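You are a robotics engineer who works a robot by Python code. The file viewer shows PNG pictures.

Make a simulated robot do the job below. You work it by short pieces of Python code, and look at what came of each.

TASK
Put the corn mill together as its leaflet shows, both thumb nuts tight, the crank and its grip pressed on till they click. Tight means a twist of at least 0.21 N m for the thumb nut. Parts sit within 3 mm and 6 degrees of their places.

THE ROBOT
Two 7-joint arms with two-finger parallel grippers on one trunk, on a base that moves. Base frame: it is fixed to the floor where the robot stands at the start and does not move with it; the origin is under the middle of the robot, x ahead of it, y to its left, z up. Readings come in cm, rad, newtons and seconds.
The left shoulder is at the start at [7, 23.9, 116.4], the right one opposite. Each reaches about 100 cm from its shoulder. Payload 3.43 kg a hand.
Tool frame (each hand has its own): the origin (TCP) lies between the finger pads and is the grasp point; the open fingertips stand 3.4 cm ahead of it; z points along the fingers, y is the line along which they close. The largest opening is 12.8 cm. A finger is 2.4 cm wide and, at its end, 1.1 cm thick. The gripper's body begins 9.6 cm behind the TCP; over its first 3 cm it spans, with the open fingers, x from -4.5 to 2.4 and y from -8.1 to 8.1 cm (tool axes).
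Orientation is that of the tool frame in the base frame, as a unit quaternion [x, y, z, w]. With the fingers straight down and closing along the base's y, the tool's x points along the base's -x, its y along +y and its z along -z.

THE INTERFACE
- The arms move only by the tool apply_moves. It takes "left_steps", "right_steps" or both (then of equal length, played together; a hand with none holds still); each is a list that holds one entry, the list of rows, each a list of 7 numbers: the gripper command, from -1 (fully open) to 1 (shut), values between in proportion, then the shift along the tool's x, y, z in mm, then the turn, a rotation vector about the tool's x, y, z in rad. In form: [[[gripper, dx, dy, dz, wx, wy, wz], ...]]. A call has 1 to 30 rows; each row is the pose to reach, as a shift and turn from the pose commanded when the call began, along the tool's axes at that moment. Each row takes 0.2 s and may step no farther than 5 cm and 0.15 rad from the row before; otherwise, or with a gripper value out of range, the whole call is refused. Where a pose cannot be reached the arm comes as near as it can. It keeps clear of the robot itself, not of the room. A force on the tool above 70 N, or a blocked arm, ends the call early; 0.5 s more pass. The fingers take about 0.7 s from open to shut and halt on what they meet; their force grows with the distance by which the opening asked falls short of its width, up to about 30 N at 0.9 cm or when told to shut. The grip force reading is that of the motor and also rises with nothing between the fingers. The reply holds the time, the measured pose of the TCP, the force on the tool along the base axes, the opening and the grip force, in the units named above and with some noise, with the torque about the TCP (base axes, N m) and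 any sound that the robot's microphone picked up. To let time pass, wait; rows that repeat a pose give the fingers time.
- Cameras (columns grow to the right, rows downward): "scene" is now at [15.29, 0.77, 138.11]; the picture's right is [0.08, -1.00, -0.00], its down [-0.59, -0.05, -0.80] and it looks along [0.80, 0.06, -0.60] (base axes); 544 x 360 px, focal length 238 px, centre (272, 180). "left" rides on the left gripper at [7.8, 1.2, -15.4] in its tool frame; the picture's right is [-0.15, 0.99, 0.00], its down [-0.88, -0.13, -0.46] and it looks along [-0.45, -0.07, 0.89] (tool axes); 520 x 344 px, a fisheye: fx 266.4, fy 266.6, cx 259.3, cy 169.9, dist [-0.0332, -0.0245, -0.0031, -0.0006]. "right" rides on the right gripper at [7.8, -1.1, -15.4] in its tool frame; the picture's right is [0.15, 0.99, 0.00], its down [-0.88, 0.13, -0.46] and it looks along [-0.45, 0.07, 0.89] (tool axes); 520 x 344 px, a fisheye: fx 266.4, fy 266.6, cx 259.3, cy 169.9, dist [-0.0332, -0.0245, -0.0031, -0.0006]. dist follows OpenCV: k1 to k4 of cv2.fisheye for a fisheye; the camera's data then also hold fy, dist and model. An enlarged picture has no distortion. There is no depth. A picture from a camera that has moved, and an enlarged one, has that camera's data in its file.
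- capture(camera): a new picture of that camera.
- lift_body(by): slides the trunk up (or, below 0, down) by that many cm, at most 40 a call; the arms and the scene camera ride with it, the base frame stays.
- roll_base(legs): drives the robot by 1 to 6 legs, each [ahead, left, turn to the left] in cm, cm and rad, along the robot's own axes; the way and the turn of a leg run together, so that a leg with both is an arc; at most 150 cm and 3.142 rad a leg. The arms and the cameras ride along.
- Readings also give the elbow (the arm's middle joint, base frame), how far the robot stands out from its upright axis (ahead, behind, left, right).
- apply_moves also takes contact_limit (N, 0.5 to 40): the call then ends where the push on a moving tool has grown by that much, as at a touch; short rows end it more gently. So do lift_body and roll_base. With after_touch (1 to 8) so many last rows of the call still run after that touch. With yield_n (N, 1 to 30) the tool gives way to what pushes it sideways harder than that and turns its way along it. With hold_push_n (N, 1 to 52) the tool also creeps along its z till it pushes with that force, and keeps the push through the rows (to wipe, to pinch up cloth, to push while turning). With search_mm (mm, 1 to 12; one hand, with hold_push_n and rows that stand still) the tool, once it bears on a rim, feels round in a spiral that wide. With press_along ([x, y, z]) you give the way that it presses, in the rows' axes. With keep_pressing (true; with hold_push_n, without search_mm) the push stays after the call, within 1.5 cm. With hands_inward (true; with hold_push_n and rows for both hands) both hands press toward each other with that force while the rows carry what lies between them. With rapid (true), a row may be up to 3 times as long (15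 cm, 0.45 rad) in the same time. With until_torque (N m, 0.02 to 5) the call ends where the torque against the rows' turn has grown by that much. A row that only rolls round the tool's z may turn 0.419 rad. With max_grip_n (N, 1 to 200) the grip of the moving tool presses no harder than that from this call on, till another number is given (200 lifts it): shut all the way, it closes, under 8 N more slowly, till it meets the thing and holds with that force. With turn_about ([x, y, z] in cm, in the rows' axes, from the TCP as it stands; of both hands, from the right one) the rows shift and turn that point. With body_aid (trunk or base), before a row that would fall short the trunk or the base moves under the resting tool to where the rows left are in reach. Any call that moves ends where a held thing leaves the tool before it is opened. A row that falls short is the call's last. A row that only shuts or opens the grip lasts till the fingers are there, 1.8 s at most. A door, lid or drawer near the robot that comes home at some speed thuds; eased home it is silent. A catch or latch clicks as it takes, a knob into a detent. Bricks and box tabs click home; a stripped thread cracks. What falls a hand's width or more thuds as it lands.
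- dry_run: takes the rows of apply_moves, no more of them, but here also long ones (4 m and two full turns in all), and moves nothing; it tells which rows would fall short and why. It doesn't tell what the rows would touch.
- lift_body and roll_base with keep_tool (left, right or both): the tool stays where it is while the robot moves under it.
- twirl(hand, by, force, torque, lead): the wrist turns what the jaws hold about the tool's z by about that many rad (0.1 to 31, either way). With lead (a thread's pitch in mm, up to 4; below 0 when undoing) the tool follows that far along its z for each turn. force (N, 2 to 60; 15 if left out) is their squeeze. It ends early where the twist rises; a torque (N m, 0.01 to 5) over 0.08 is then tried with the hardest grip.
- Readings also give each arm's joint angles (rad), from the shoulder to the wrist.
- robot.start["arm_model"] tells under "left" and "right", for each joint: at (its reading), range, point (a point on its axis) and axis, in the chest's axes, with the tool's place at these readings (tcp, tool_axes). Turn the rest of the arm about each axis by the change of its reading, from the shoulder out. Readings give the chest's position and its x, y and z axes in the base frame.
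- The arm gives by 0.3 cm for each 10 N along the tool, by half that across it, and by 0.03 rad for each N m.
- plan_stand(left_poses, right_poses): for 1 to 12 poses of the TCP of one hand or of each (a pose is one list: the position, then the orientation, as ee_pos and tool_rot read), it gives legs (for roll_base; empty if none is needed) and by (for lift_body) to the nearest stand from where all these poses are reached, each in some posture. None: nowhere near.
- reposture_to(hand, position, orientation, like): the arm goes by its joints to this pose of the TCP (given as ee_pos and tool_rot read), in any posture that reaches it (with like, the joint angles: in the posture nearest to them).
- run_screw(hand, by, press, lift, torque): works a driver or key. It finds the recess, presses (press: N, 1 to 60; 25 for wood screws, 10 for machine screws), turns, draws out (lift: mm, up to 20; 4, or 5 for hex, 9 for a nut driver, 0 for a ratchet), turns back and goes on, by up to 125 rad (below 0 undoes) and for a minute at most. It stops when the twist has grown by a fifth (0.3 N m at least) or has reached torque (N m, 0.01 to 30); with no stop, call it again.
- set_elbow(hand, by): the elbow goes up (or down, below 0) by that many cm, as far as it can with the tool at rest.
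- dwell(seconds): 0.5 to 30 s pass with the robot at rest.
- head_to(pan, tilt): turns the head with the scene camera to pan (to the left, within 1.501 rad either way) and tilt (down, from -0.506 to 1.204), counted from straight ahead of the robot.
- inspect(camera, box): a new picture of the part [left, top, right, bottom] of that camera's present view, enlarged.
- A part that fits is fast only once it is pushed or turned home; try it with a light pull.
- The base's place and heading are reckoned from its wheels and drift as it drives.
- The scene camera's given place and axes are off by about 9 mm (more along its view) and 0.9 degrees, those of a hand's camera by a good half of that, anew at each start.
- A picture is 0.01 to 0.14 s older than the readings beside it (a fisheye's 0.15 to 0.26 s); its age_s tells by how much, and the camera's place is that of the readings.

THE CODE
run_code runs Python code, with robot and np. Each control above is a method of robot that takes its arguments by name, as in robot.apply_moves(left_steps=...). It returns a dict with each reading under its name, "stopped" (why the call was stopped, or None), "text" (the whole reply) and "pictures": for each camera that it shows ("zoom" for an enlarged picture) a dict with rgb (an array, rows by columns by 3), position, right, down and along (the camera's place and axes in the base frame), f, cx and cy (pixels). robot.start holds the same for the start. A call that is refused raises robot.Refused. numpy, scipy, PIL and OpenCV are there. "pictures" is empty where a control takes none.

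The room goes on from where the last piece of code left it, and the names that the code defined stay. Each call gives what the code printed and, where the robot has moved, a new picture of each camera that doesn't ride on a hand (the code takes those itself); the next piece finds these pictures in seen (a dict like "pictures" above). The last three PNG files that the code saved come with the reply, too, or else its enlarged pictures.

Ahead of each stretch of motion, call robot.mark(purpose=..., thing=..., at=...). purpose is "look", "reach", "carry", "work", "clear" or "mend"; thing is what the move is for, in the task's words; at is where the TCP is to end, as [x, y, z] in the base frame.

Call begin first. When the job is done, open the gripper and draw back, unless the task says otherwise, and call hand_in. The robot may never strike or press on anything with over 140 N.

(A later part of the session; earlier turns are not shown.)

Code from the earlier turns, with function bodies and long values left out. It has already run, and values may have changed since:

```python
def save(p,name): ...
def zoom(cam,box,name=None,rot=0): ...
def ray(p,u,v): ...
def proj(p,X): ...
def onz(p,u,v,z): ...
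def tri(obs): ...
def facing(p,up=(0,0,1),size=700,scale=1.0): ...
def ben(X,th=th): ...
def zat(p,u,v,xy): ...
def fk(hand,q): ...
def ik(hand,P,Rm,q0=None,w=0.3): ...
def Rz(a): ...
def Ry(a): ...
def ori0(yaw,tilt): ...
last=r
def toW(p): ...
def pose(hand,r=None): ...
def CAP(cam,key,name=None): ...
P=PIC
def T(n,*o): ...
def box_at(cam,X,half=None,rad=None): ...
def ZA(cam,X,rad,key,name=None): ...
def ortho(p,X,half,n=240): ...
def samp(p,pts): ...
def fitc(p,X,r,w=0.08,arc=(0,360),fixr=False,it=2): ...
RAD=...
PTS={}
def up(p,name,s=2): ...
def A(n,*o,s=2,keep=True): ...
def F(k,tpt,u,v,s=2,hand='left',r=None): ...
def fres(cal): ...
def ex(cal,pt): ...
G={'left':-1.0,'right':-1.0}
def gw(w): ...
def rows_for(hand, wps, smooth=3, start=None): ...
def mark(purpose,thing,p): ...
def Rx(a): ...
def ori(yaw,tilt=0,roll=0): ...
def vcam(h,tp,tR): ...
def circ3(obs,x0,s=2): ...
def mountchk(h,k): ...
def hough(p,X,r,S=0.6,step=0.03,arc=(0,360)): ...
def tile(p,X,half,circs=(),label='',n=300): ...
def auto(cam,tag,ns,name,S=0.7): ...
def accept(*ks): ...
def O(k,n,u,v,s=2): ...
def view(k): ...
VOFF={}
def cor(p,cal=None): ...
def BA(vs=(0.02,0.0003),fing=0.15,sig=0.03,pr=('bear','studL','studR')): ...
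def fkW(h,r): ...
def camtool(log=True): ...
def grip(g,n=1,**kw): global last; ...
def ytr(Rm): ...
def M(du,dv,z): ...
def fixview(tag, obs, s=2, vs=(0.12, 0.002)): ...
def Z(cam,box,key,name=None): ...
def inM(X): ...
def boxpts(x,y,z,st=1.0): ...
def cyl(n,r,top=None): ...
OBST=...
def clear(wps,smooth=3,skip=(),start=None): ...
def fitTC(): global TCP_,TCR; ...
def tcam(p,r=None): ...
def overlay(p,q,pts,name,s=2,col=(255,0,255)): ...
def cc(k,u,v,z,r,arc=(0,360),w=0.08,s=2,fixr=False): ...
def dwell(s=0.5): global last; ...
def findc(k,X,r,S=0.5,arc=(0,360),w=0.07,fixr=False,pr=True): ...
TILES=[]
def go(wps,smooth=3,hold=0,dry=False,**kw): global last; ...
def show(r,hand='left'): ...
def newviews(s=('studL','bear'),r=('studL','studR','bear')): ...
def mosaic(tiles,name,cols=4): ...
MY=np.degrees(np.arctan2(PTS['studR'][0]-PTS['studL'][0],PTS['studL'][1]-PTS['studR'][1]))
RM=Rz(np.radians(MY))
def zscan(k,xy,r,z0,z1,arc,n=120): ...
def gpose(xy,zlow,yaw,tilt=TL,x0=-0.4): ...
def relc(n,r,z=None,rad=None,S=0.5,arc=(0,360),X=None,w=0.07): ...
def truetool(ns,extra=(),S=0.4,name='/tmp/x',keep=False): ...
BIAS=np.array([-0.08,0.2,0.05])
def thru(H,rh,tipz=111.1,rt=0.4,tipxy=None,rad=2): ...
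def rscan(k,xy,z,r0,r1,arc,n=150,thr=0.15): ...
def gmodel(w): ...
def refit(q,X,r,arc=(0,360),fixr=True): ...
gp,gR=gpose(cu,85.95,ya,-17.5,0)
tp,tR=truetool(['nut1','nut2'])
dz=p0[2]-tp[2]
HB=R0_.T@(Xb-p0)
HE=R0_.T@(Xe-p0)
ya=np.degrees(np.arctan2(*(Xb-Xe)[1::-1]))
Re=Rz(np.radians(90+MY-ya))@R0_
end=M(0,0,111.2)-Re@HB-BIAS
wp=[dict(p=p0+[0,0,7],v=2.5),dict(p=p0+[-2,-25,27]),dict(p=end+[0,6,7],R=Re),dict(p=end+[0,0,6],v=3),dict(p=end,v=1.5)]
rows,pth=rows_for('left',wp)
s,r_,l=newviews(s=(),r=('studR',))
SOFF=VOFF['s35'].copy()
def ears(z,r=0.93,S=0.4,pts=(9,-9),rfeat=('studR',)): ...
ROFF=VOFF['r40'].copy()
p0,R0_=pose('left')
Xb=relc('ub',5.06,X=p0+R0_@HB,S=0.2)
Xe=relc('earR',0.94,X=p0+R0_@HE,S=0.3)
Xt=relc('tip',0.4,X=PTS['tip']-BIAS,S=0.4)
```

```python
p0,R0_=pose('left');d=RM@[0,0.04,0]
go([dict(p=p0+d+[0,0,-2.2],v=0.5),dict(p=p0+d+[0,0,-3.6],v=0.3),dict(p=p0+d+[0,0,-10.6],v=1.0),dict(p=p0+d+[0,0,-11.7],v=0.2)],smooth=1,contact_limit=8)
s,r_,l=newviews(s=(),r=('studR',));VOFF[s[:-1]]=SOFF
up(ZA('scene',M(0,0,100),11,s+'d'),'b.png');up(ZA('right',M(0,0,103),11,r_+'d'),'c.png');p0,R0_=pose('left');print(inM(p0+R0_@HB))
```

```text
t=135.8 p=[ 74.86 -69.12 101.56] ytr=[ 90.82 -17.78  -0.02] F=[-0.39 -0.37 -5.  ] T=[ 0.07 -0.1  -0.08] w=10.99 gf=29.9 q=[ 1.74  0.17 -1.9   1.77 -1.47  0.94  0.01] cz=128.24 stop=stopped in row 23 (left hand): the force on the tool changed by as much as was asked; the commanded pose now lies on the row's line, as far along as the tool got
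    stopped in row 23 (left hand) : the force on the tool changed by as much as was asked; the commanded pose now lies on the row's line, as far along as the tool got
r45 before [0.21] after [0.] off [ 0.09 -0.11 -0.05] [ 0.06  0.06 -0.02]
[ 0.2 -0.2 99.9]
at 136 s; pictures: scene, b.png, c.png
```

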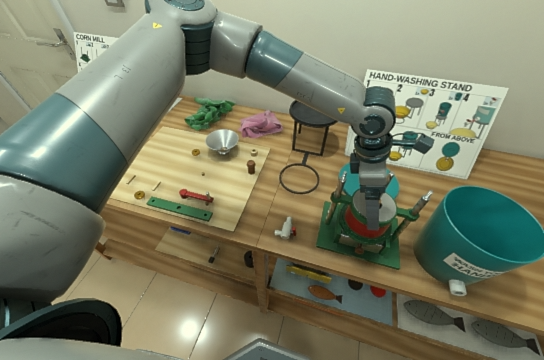

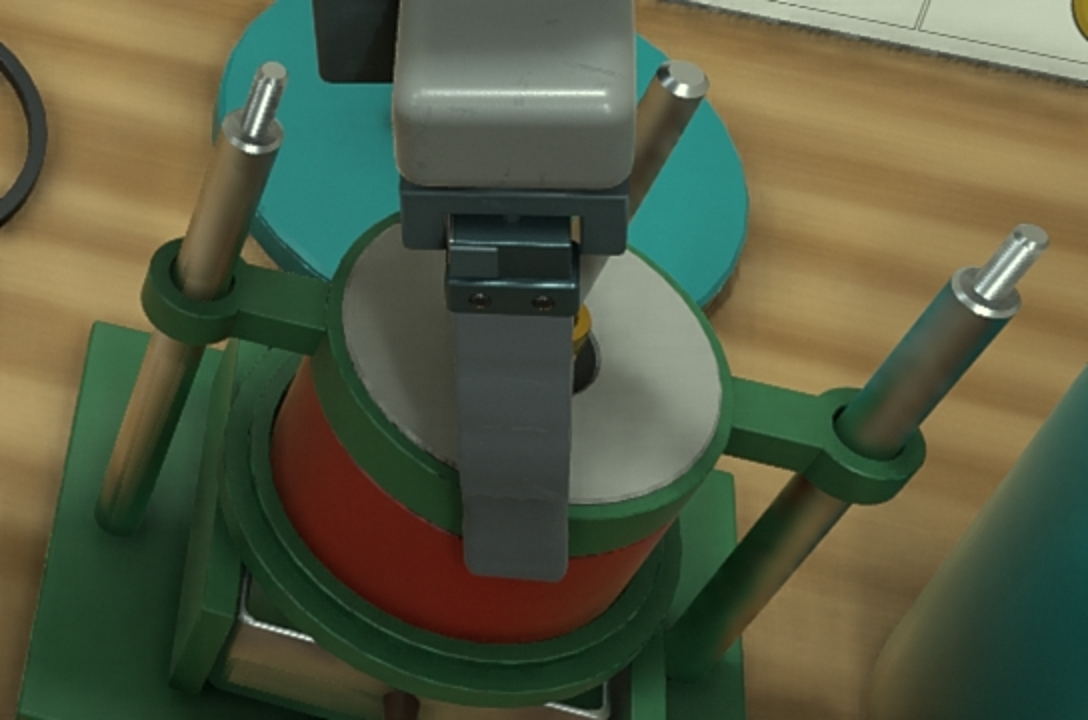

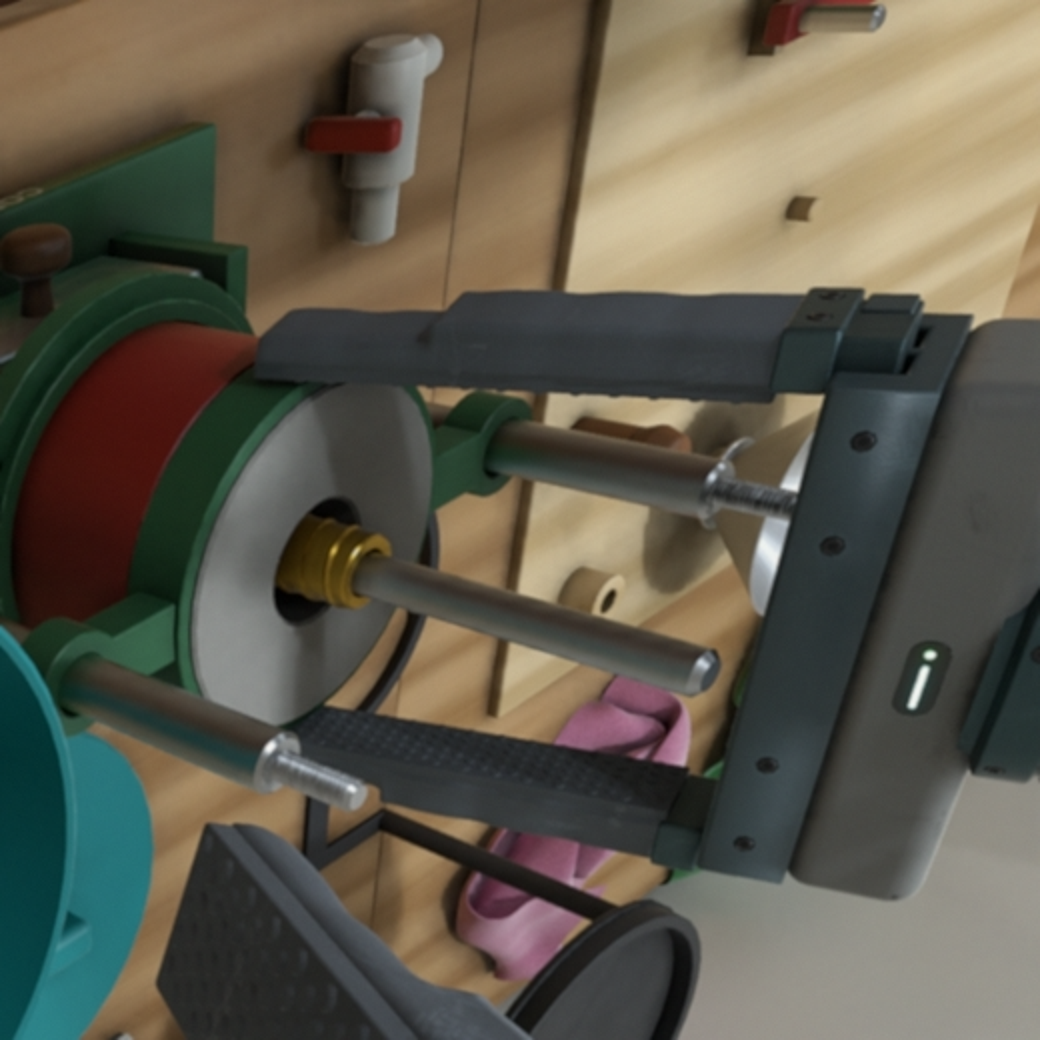

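```python
c,e=circ3([('s0_sh',[(99,380),(280,262),(425,355),(240,471),(380,425),(150,303)]),('r30_hop',[(856,290),(810,214),(486,740),(540,815),(650,342),(740,615)]),('l0_sh',[(624,380),(940,95),(800,567)])],[94,-17,91,5.5]);print(c,e)
PTS['hop']=c[:3];RAD['hop']=c[3];OBST['hopper']=(c[0],c[1],c[3],c[2]);OBST['ubM']=cyl('bear',5.4,99.95)
gp,gR=gpose(c,c[2]-2.0,85,x0=-0.6)
p0,R0_=pose('left');G['left']=gw(12.4)
wp=[dict(p=p0+[0,1,6],v=3),dict(p=p0+[0,8,14],g=-1),dict(p=p0+[6,22,13]),dict(p=gp+[-1,-4,11],R=gR),dict(p=gp+[0,0,4],v=3)]
assert clear(wp,skip=('ubM','ringM'))>0.5
mark('clear','upper burr',p0+[0,1,6]);grip(gw(12.4))
mark('reach','hopper',gp);go(wp,hold=2)
tp,tR=truetool(['hop','nut2','pin','brR','brM'],name='a.png');up(ZA('left',c[:3],7.5,'l46_h'),'b.png');print(gp)
up(ZA('scene',M(0,0,100),13,'s46_d'),'c.png')
```

```text
[ 94.14 -18.52  91.78   5.92] 0.13720988081909002
clearance {'postL': 3.6, 'mill': 5.0, 'hopper': 2.1, 'shaftM': 0.6, 'burrM': 2.0, 'studL': 1.4}
t=136.5 p=[ 74.85 -69.17 101.57] ytr=[ 90.92 -17.79  -0.  ] F=[ 0.    0.17 -1.81] T=[-0.01 -0.    0.  ] w=12.38 gf=0.1 q=[ 1.74  0.17 -1.9   1.77 -1.47  0.94  0.01] cz=128.26 stop=None
t=141.7 p=[ 94.25 -17.75  97.19] ytr=[ 84.83 -22.2   -0.1 ] F=[ 0.22  0.15 -0.17] T=[ 0.02 -0.01 -0.02] w=12.69 gf=0.1 q=[ 1.51  0.76 -1.74  0.93 -1.08  1.36 -1.58] cz=128.11 stop=None
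l46_hop [0.19 0.23] 5.937 0.004
l46_nut2 [0.08 0.07] 0.481 0.004
l46_pin [0.26 0.15] 0.352 0.0
l46_brR [0.2  0.09] 0.508 0.004
l46_brM [0.18 0.07] 0.704 0.003
l46 before [0.3  0.11 0.22 0.16 0.15] after [0.07 0.05 0.03 0.01 0.01] off [ 0.13 -0.24 -0.16] [-0.1  -0.12  0.21]
true tool [ 94.18 -17.94  97.52] [ 84.6  -22.26  -0.2 ] minus reading [-0.07 -0.19  0.33]
[ 94.21 -17.78  93.38]
at 142 s; pictures: scene, a.png, b.png, c.png
```

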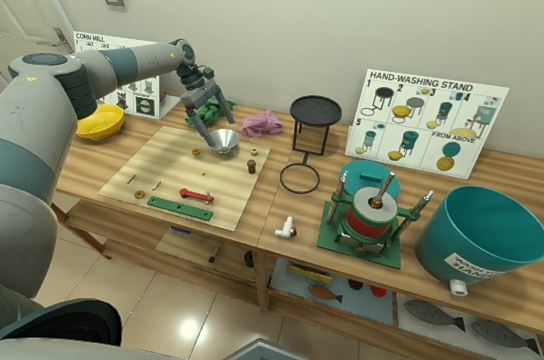

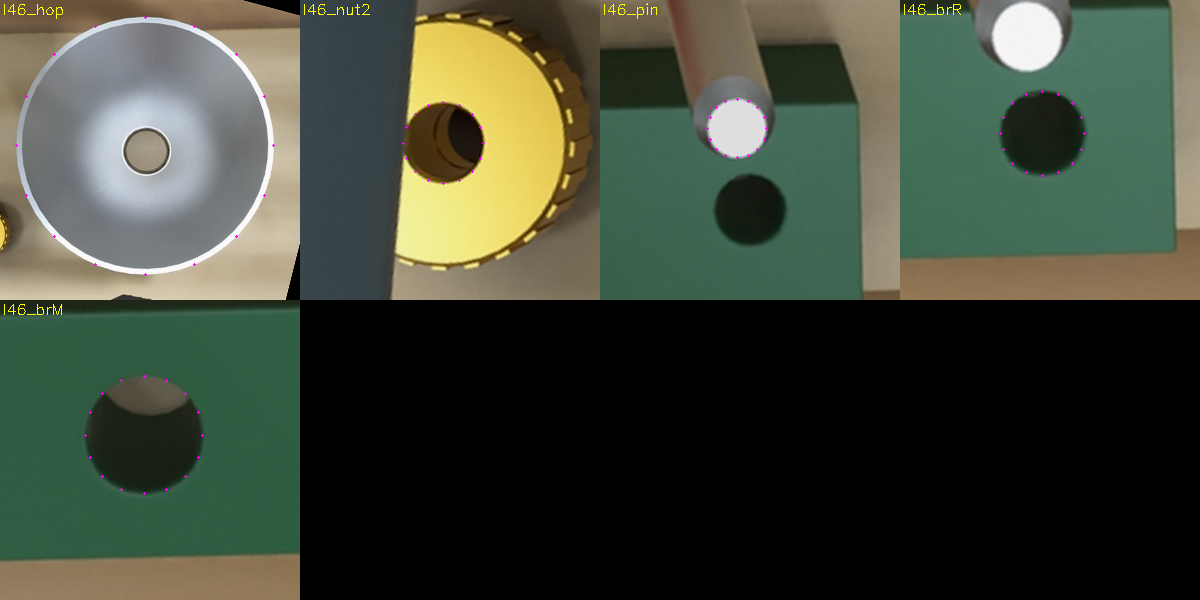

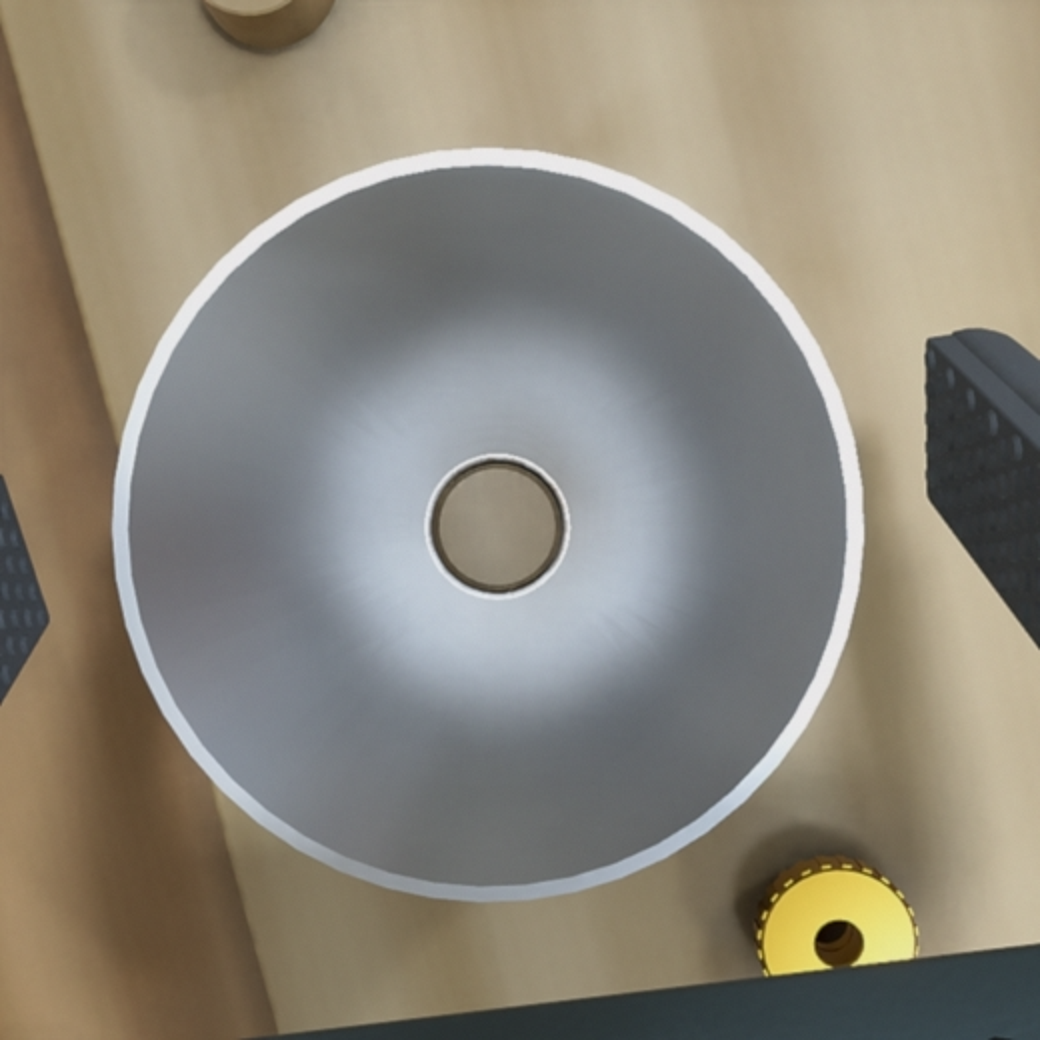

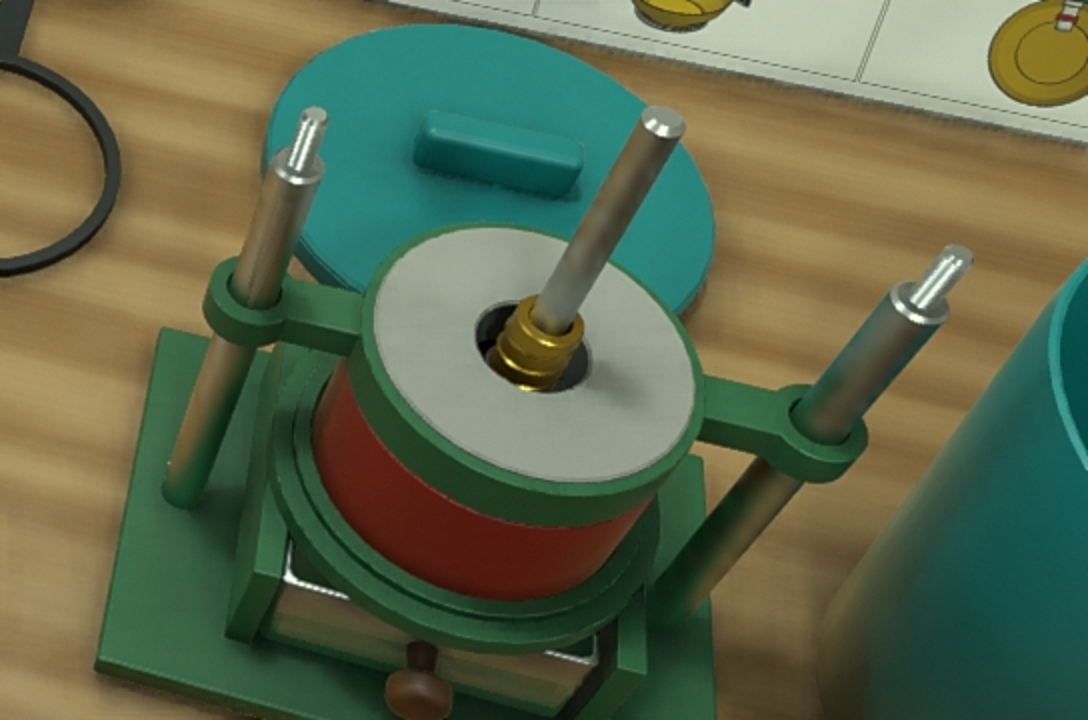

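```python
TILES.clear();Xh=relc('hop',5.93,z=91.78-0.3);Xn=relc('hop',1.25,z=85.7-0.3,S=0.3,w=0.1)
gp2,_=gpose(Xh,Xh[2]-2.0,85,x0=-0.6);p0,R0_=pose('left');print(gp2-p0)
go([dict(p=[gp2[0],gp2[1],p0[2]-1.2],R=gR,v=1.0),dict(p=gp2,v=1.0)],smooth=1,hold=1)
Xh2=relc('hop',5.93,z=91.78-0.3);p0,R0_=pose('left');print(R0_.T@(Xh2-p0))
grip(1,n=2,max_grip_n=18)
Xh=relc('hop',5.93,z=91.78-0.3);Xn=relc('hop',1.25,z=85.7-0.3,S=0.3,w=0.1);p0,R0_=pose('left');HB=R0_.T@(Xh-p0);HN=R0_.T@(Xn-p0);print(HB,HN);mosaic(TILES,'a.png')
```

```text
l47_hop [ 94.27 -18.29  91.48] d [0.13 0.23] r 5.968 0.004
  l48_hop [ 94.23 -18.23  85.4 ] d [0.09 0.29] r 1.269 0.023
[ 0.08  0.21 -4.11]
t=143.5 p=[ 94.33 -17.56  93.18] ytr=[ 84.83 -22.2   -0.1 ] F=[ 0.28 -0.35 -0.1 ] T=[-0.03  0.   -0.02] w=12.69 gf=0.0 q=[ 1.44  0.74 -1.73  0.88 -1.08  1.32 -1.62] cz=128.11 stop=None
  l49_hop [ 94.42 -18.08  91.48] d [0.28 0.45] r 5.881 0.022
[-0.17 -0.13  1.77]
t=144.5 p=[ 94.37 -17.54  93.15] ytr=[ 84.95 -22.53  -0.02] F=[ 0.03 -0.1   0.1 ] T=[-0.07 -0.    0.  ] w=11.85 gf=17.0 q=[ 1.44  0.73 -1.73  0.87 -1.08  1.32 -1.63] cz=128.11 stop=None
  l50_hop [ 94.44 -18.05  91.48] d [0.3  0.47] r 5.888 0.022
  l51_hop [ 94.38 -18.29  85.4 ] d [0.24 0.23] r 1.271 0.016
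[-0.18 -0.11  1.73] [-2.28 -0.08  7.44]
at 145 s; pictures: scene, a.png
```

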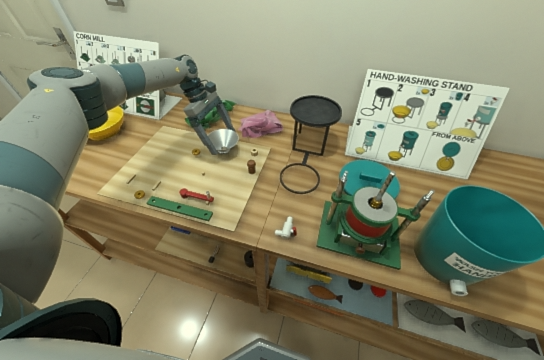

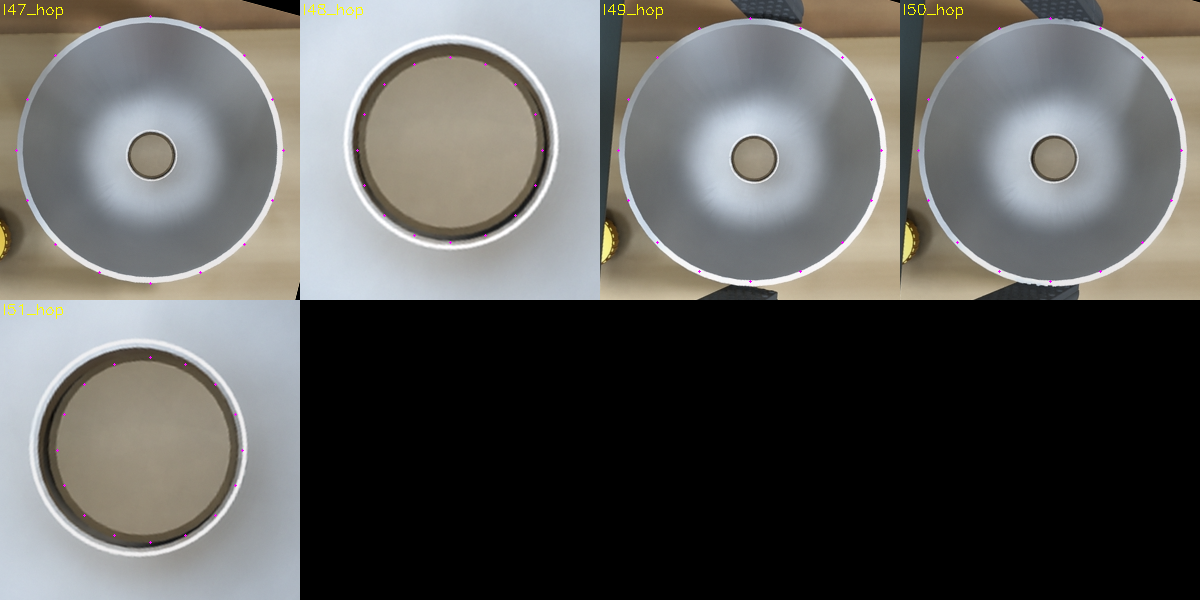

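```python
del OBST['hopper'];HB=np.array([0.0,0,1.75]);HN=np.array([-2.3,0,7.35])
p0,R0_=pose('left');end=M(0,0,112.0)-R0_@HN-BIAS
wp=[dict(p=p0+[0,0,7],v=2.5),dict(p=p0+[-9,-24,29],v=4.2),dict(p=end+[2,5,2.5],v=4),dict(p=end,v=1.8)]
assert clear(wp)>0.6
mark('carry','hopper',end-[0,0,13]);go(wp,hold=2)
def hopmeas():
    s,r_,l=newviews(s=('studL',),r=('studR',));p0,R0_=pose('left');Xr=p0+R0_@HB+BIAS
    up(ZA('scene',Xr-[0,0,3],7,s+'d'),'a.png');up(ZA('right',Xr-[0,0,3],7,r_+'d'),'b.png');up(ZA('left',p0+R0_@HN,2.5,l+'d'),'c.png');ZA('left',p0+R0_@HB,7,l+'e');return s,r_,l
s,r_,l=hopmeas()
```

```text
clearance {}
t=150.0 p=[ 75.   -69.33 119.77] ytr=[ 85.09 -22.82   0.23] F=[-0.03 -0.2  -1.41] T=[ 0.02  0.01 -0.02] w=11.84 gf=17.5 q=[ 1.96  0.23 -1.71  1.71 -1.11  1.09 -0.25] cz=128.27 stop=None
s52 before [0.02] after [0.] off [-0.    0.01  0.  ] [-0.01 -0.    0.  ]
r52 before [0.2] after [0.] off [ 0.08 -0.11 -0.05] [ 0.06  0.06 -0.02]
at 150 s; pictures: scene, a.png, b.png, c.png
```

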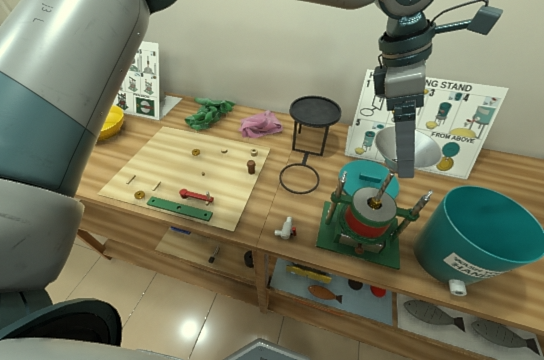

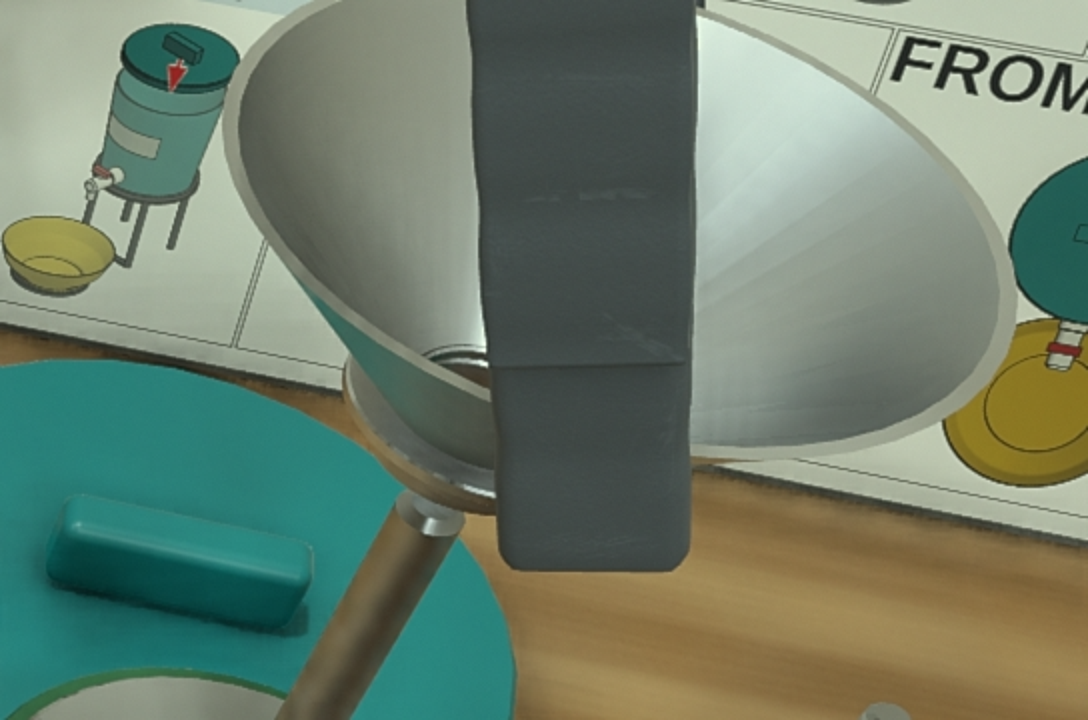

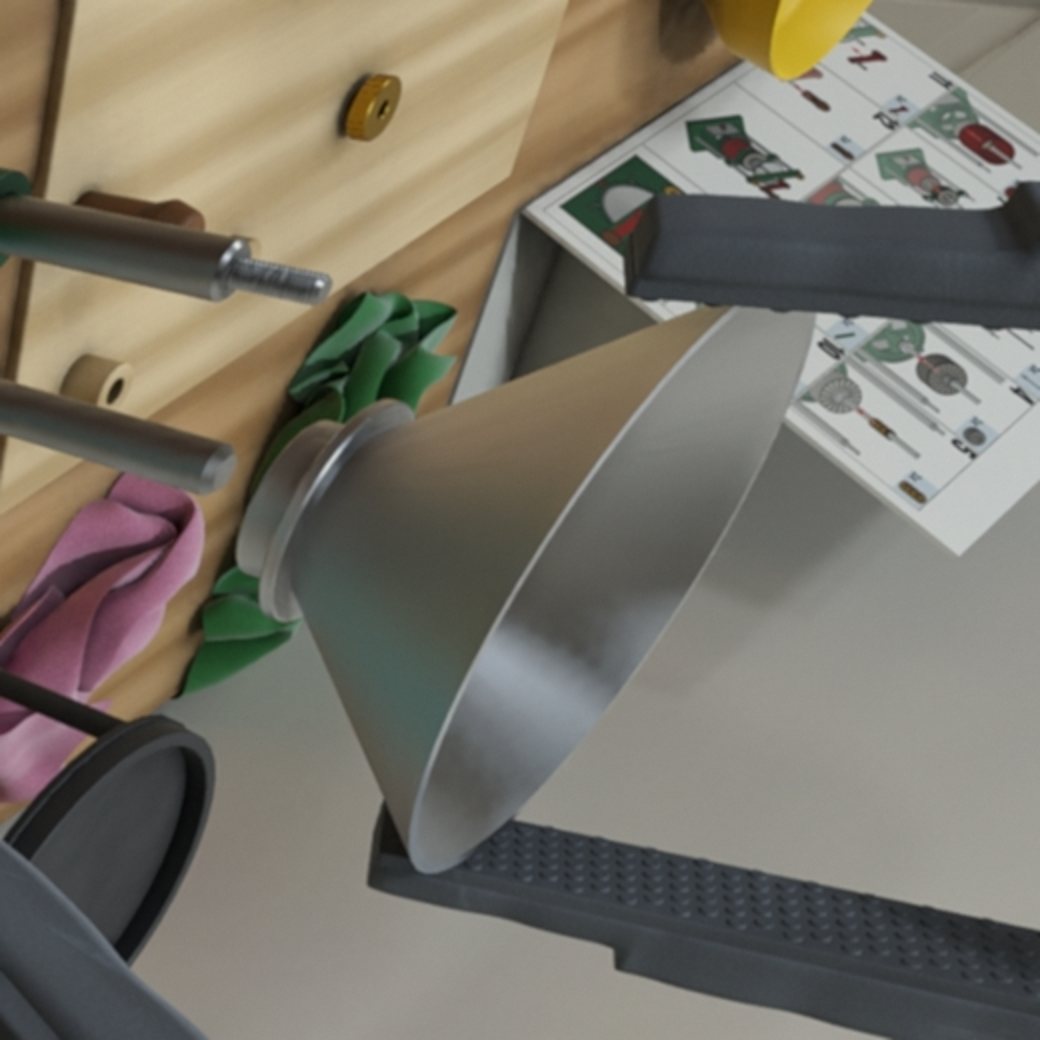

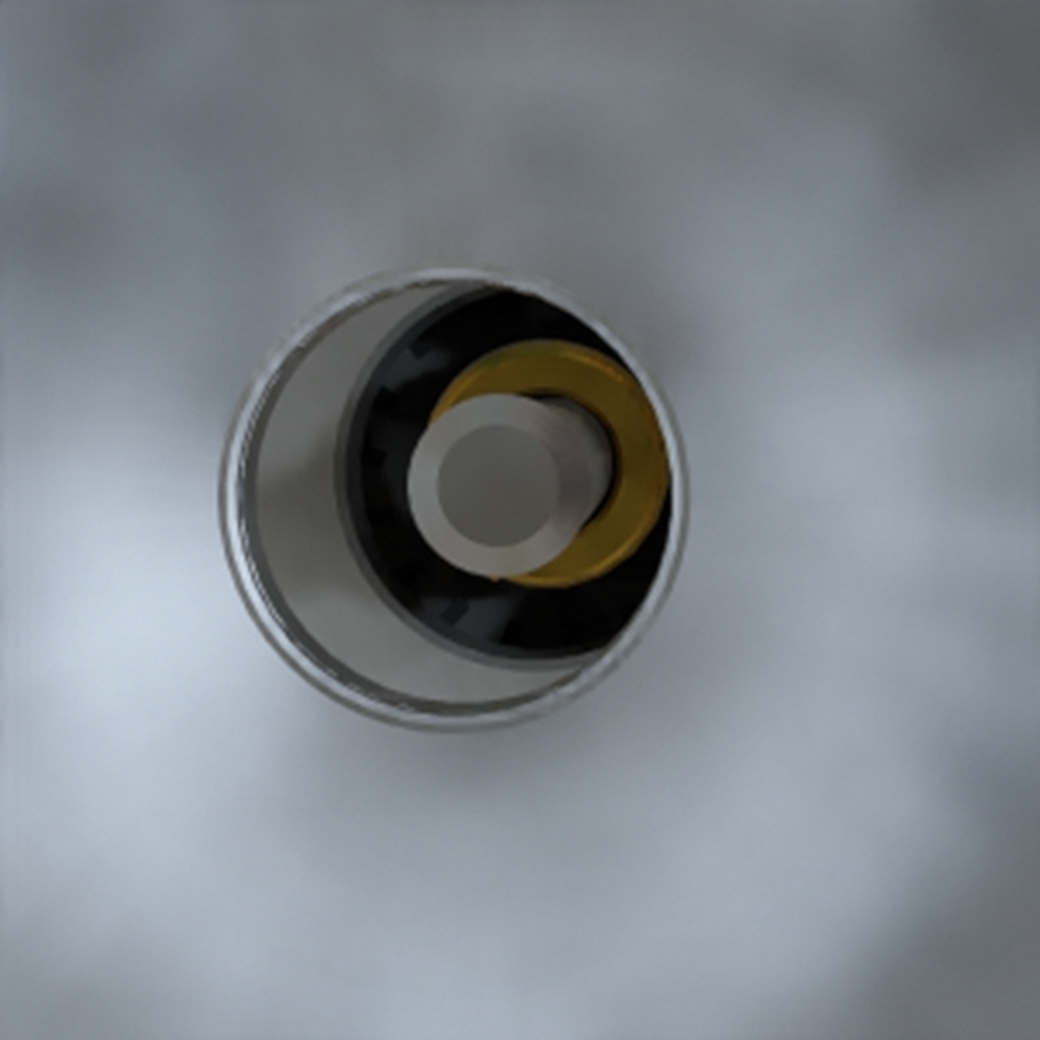

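```python
p0,R0_=pose('left');q=tcam(P[l+'d']);zn=(p0+R0_@HN)[2]
Xn=onz(q,454/2-.25,498/2-.25,zn+1.1);Xs=onz(q,498/2-.25,484/2-.25,111.1);print(inM(Xn),inM(Xs));HN2=R0_.T@(Xn-p0)
_,Xr=refit(tcam(P[l+'e']),p0+R0_@HB,5.98,fixr=False);refit(tcam(P[l+'e']),p0+R0_@HB,5.7,fixr=False)
refit(q,onz(q,548/2,458/2,99.9),1.8,arc=(330,470),fixr=True)
d=Xs-Xn;d[2]=0;print(d,zn)
go([dict(p=p0+d+[0,0,-0.7],v=0.7),dict(p=p0+d+[0,0,-9.8],v=2.0),dict(p=p0+d+[0,0,100.4-zn],v=0.6)],smooth=1,hold=2)
s,r_,l=hopmeas()
```

```text
[  0.25  -0.24 113.2 ] [  0.07  -0.25 111.1 ]
   [  0.26  -0.26 118.16] 6.0 0.004
   [  0.26  -0.25 118.16] 5.741 0.004
   [ 0.16 -0.24 99.9 ] 1.8 0.006
[-0.19 -0.01  0.  ] 112.10338275993473
t=152.5 p=[ 74.76 -69.32 108.21] ytr=[ 85.09 -22.82   0.23] F=[ 0.07  0.01 -0.93] T=[ 0.01 -0.04  0.  ] w=11.84 gf=17.4 q=[ 1.82  0.22 -1.84  1.78 -1.29  0.92 -0.19] cz=128.31 stop=None
s53 before [0.04] after [0.] off [-0.    0.02  0.  ] [-0.02 -0.    0.01]
r53 before [0.19] after [0.] off [ 0.08 -0.1  -0.04] [ 0.06  0.05 -0.02]
at 153 s; pictures: scene, a.png, b.png, c.png
```

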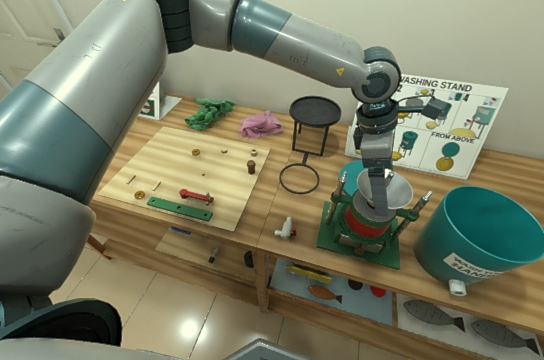

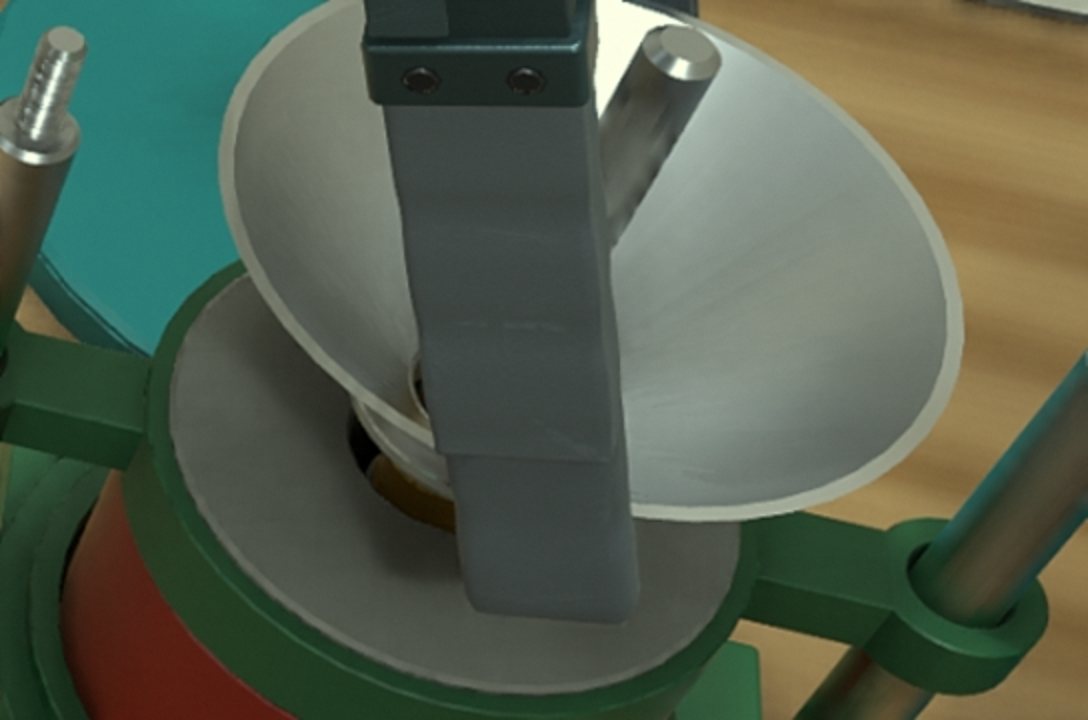

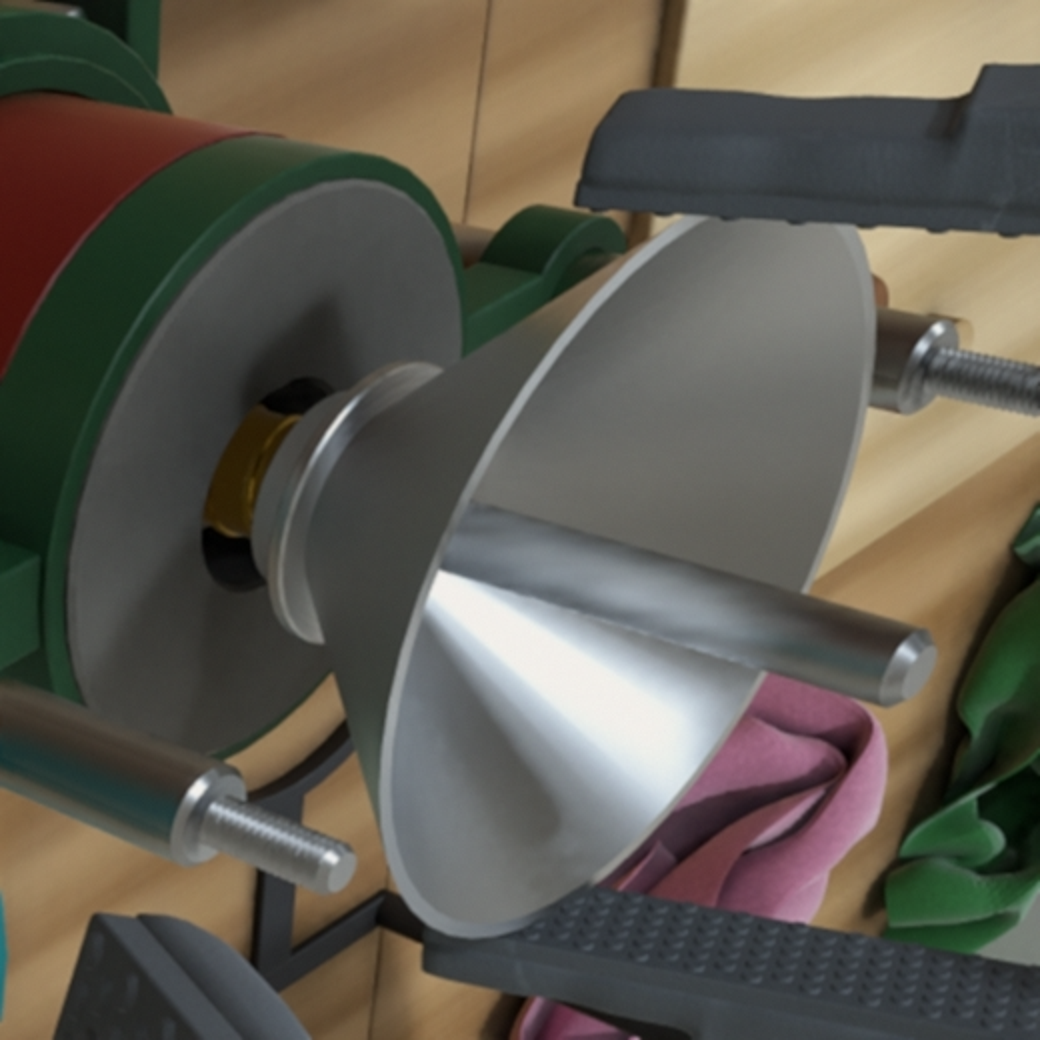

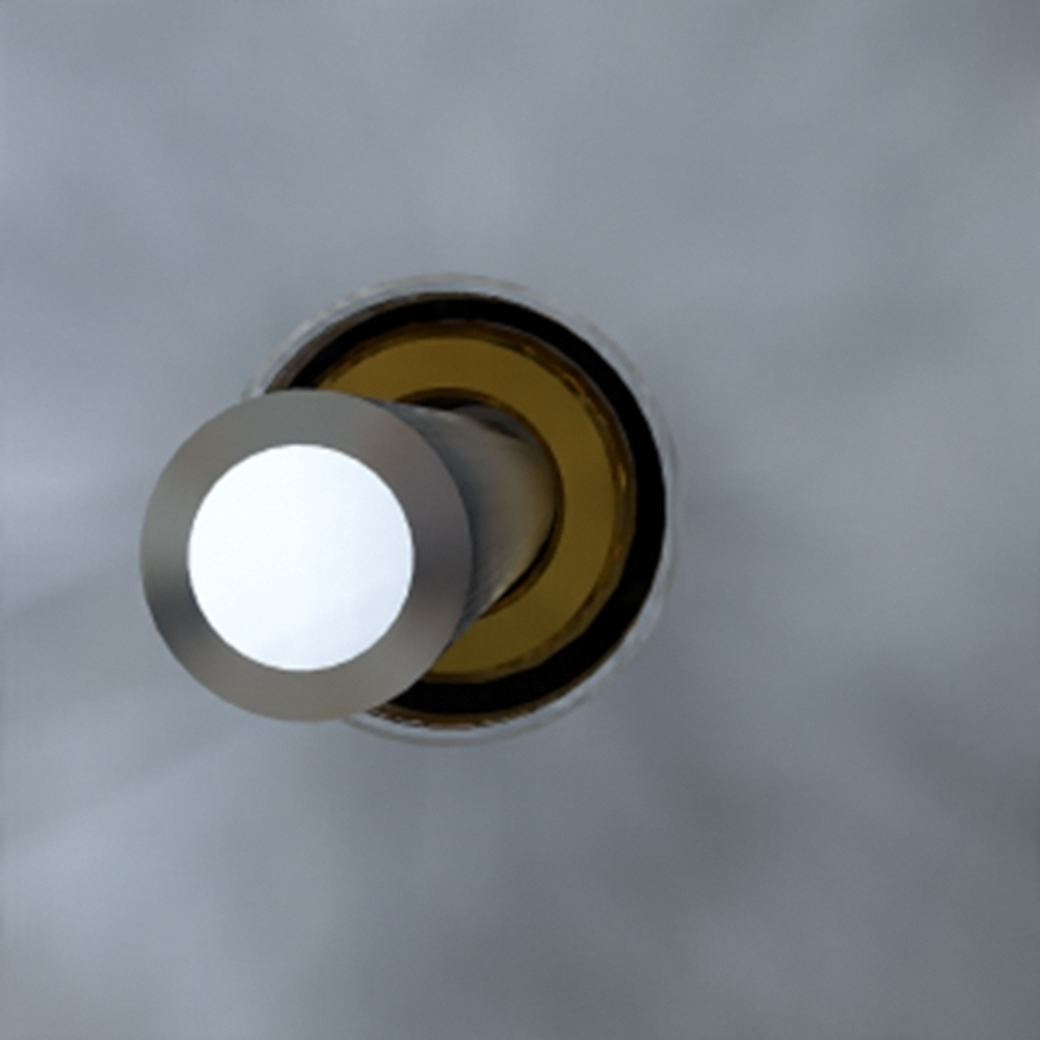

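```python
p0,R0_=pose('left');d=RM@[0.04,0,0]
go([dict(p=p0+d+[0,0,-0.25],v=0.25),dict(p=p0+d+[0,0,-2.0],v=0.2)],smooth=1,contact_limit=4)
s,r_,l=hopmeas();p0,R0_=pose('left');print(inM(p0+R0_@HN))
```

```text
t=154.5 p=[ 74.76 -69.29 107.4 ] ytr=[ 85.13 -22.8    0.4 ] F=[-0.43  0.97  0.4 ] T=[ 0.03 -0.    0.  ] w=11.84 gf=17.4 q=[ 1.81  0.22 -1.85  1.78 -1.3   0.91 -0.19] cz=128.3 stop=stopped in row 7 (left hand): the force on the tool changed by as much as was asked; the commanded pose now lies on the row's line, as far along as the tool got
    stopped in row 7 (left hand) : the force on the tool changed by as much as was asked; the commanded pose now lies on the row's line, as far along as the tool got
s54 before [0.04] after [0.] off [-0.01  0.02  0.  ] [-0.02 -0.01  0.01]
r54 before [0.18] after [0.] off [ 0.07 -0.1  -0.04] [ 0.05  0.05 -0.02]
[-0.04 -0.29 99.73]
at 154 s; pictures: scene, a.png, b.png, c.png
```

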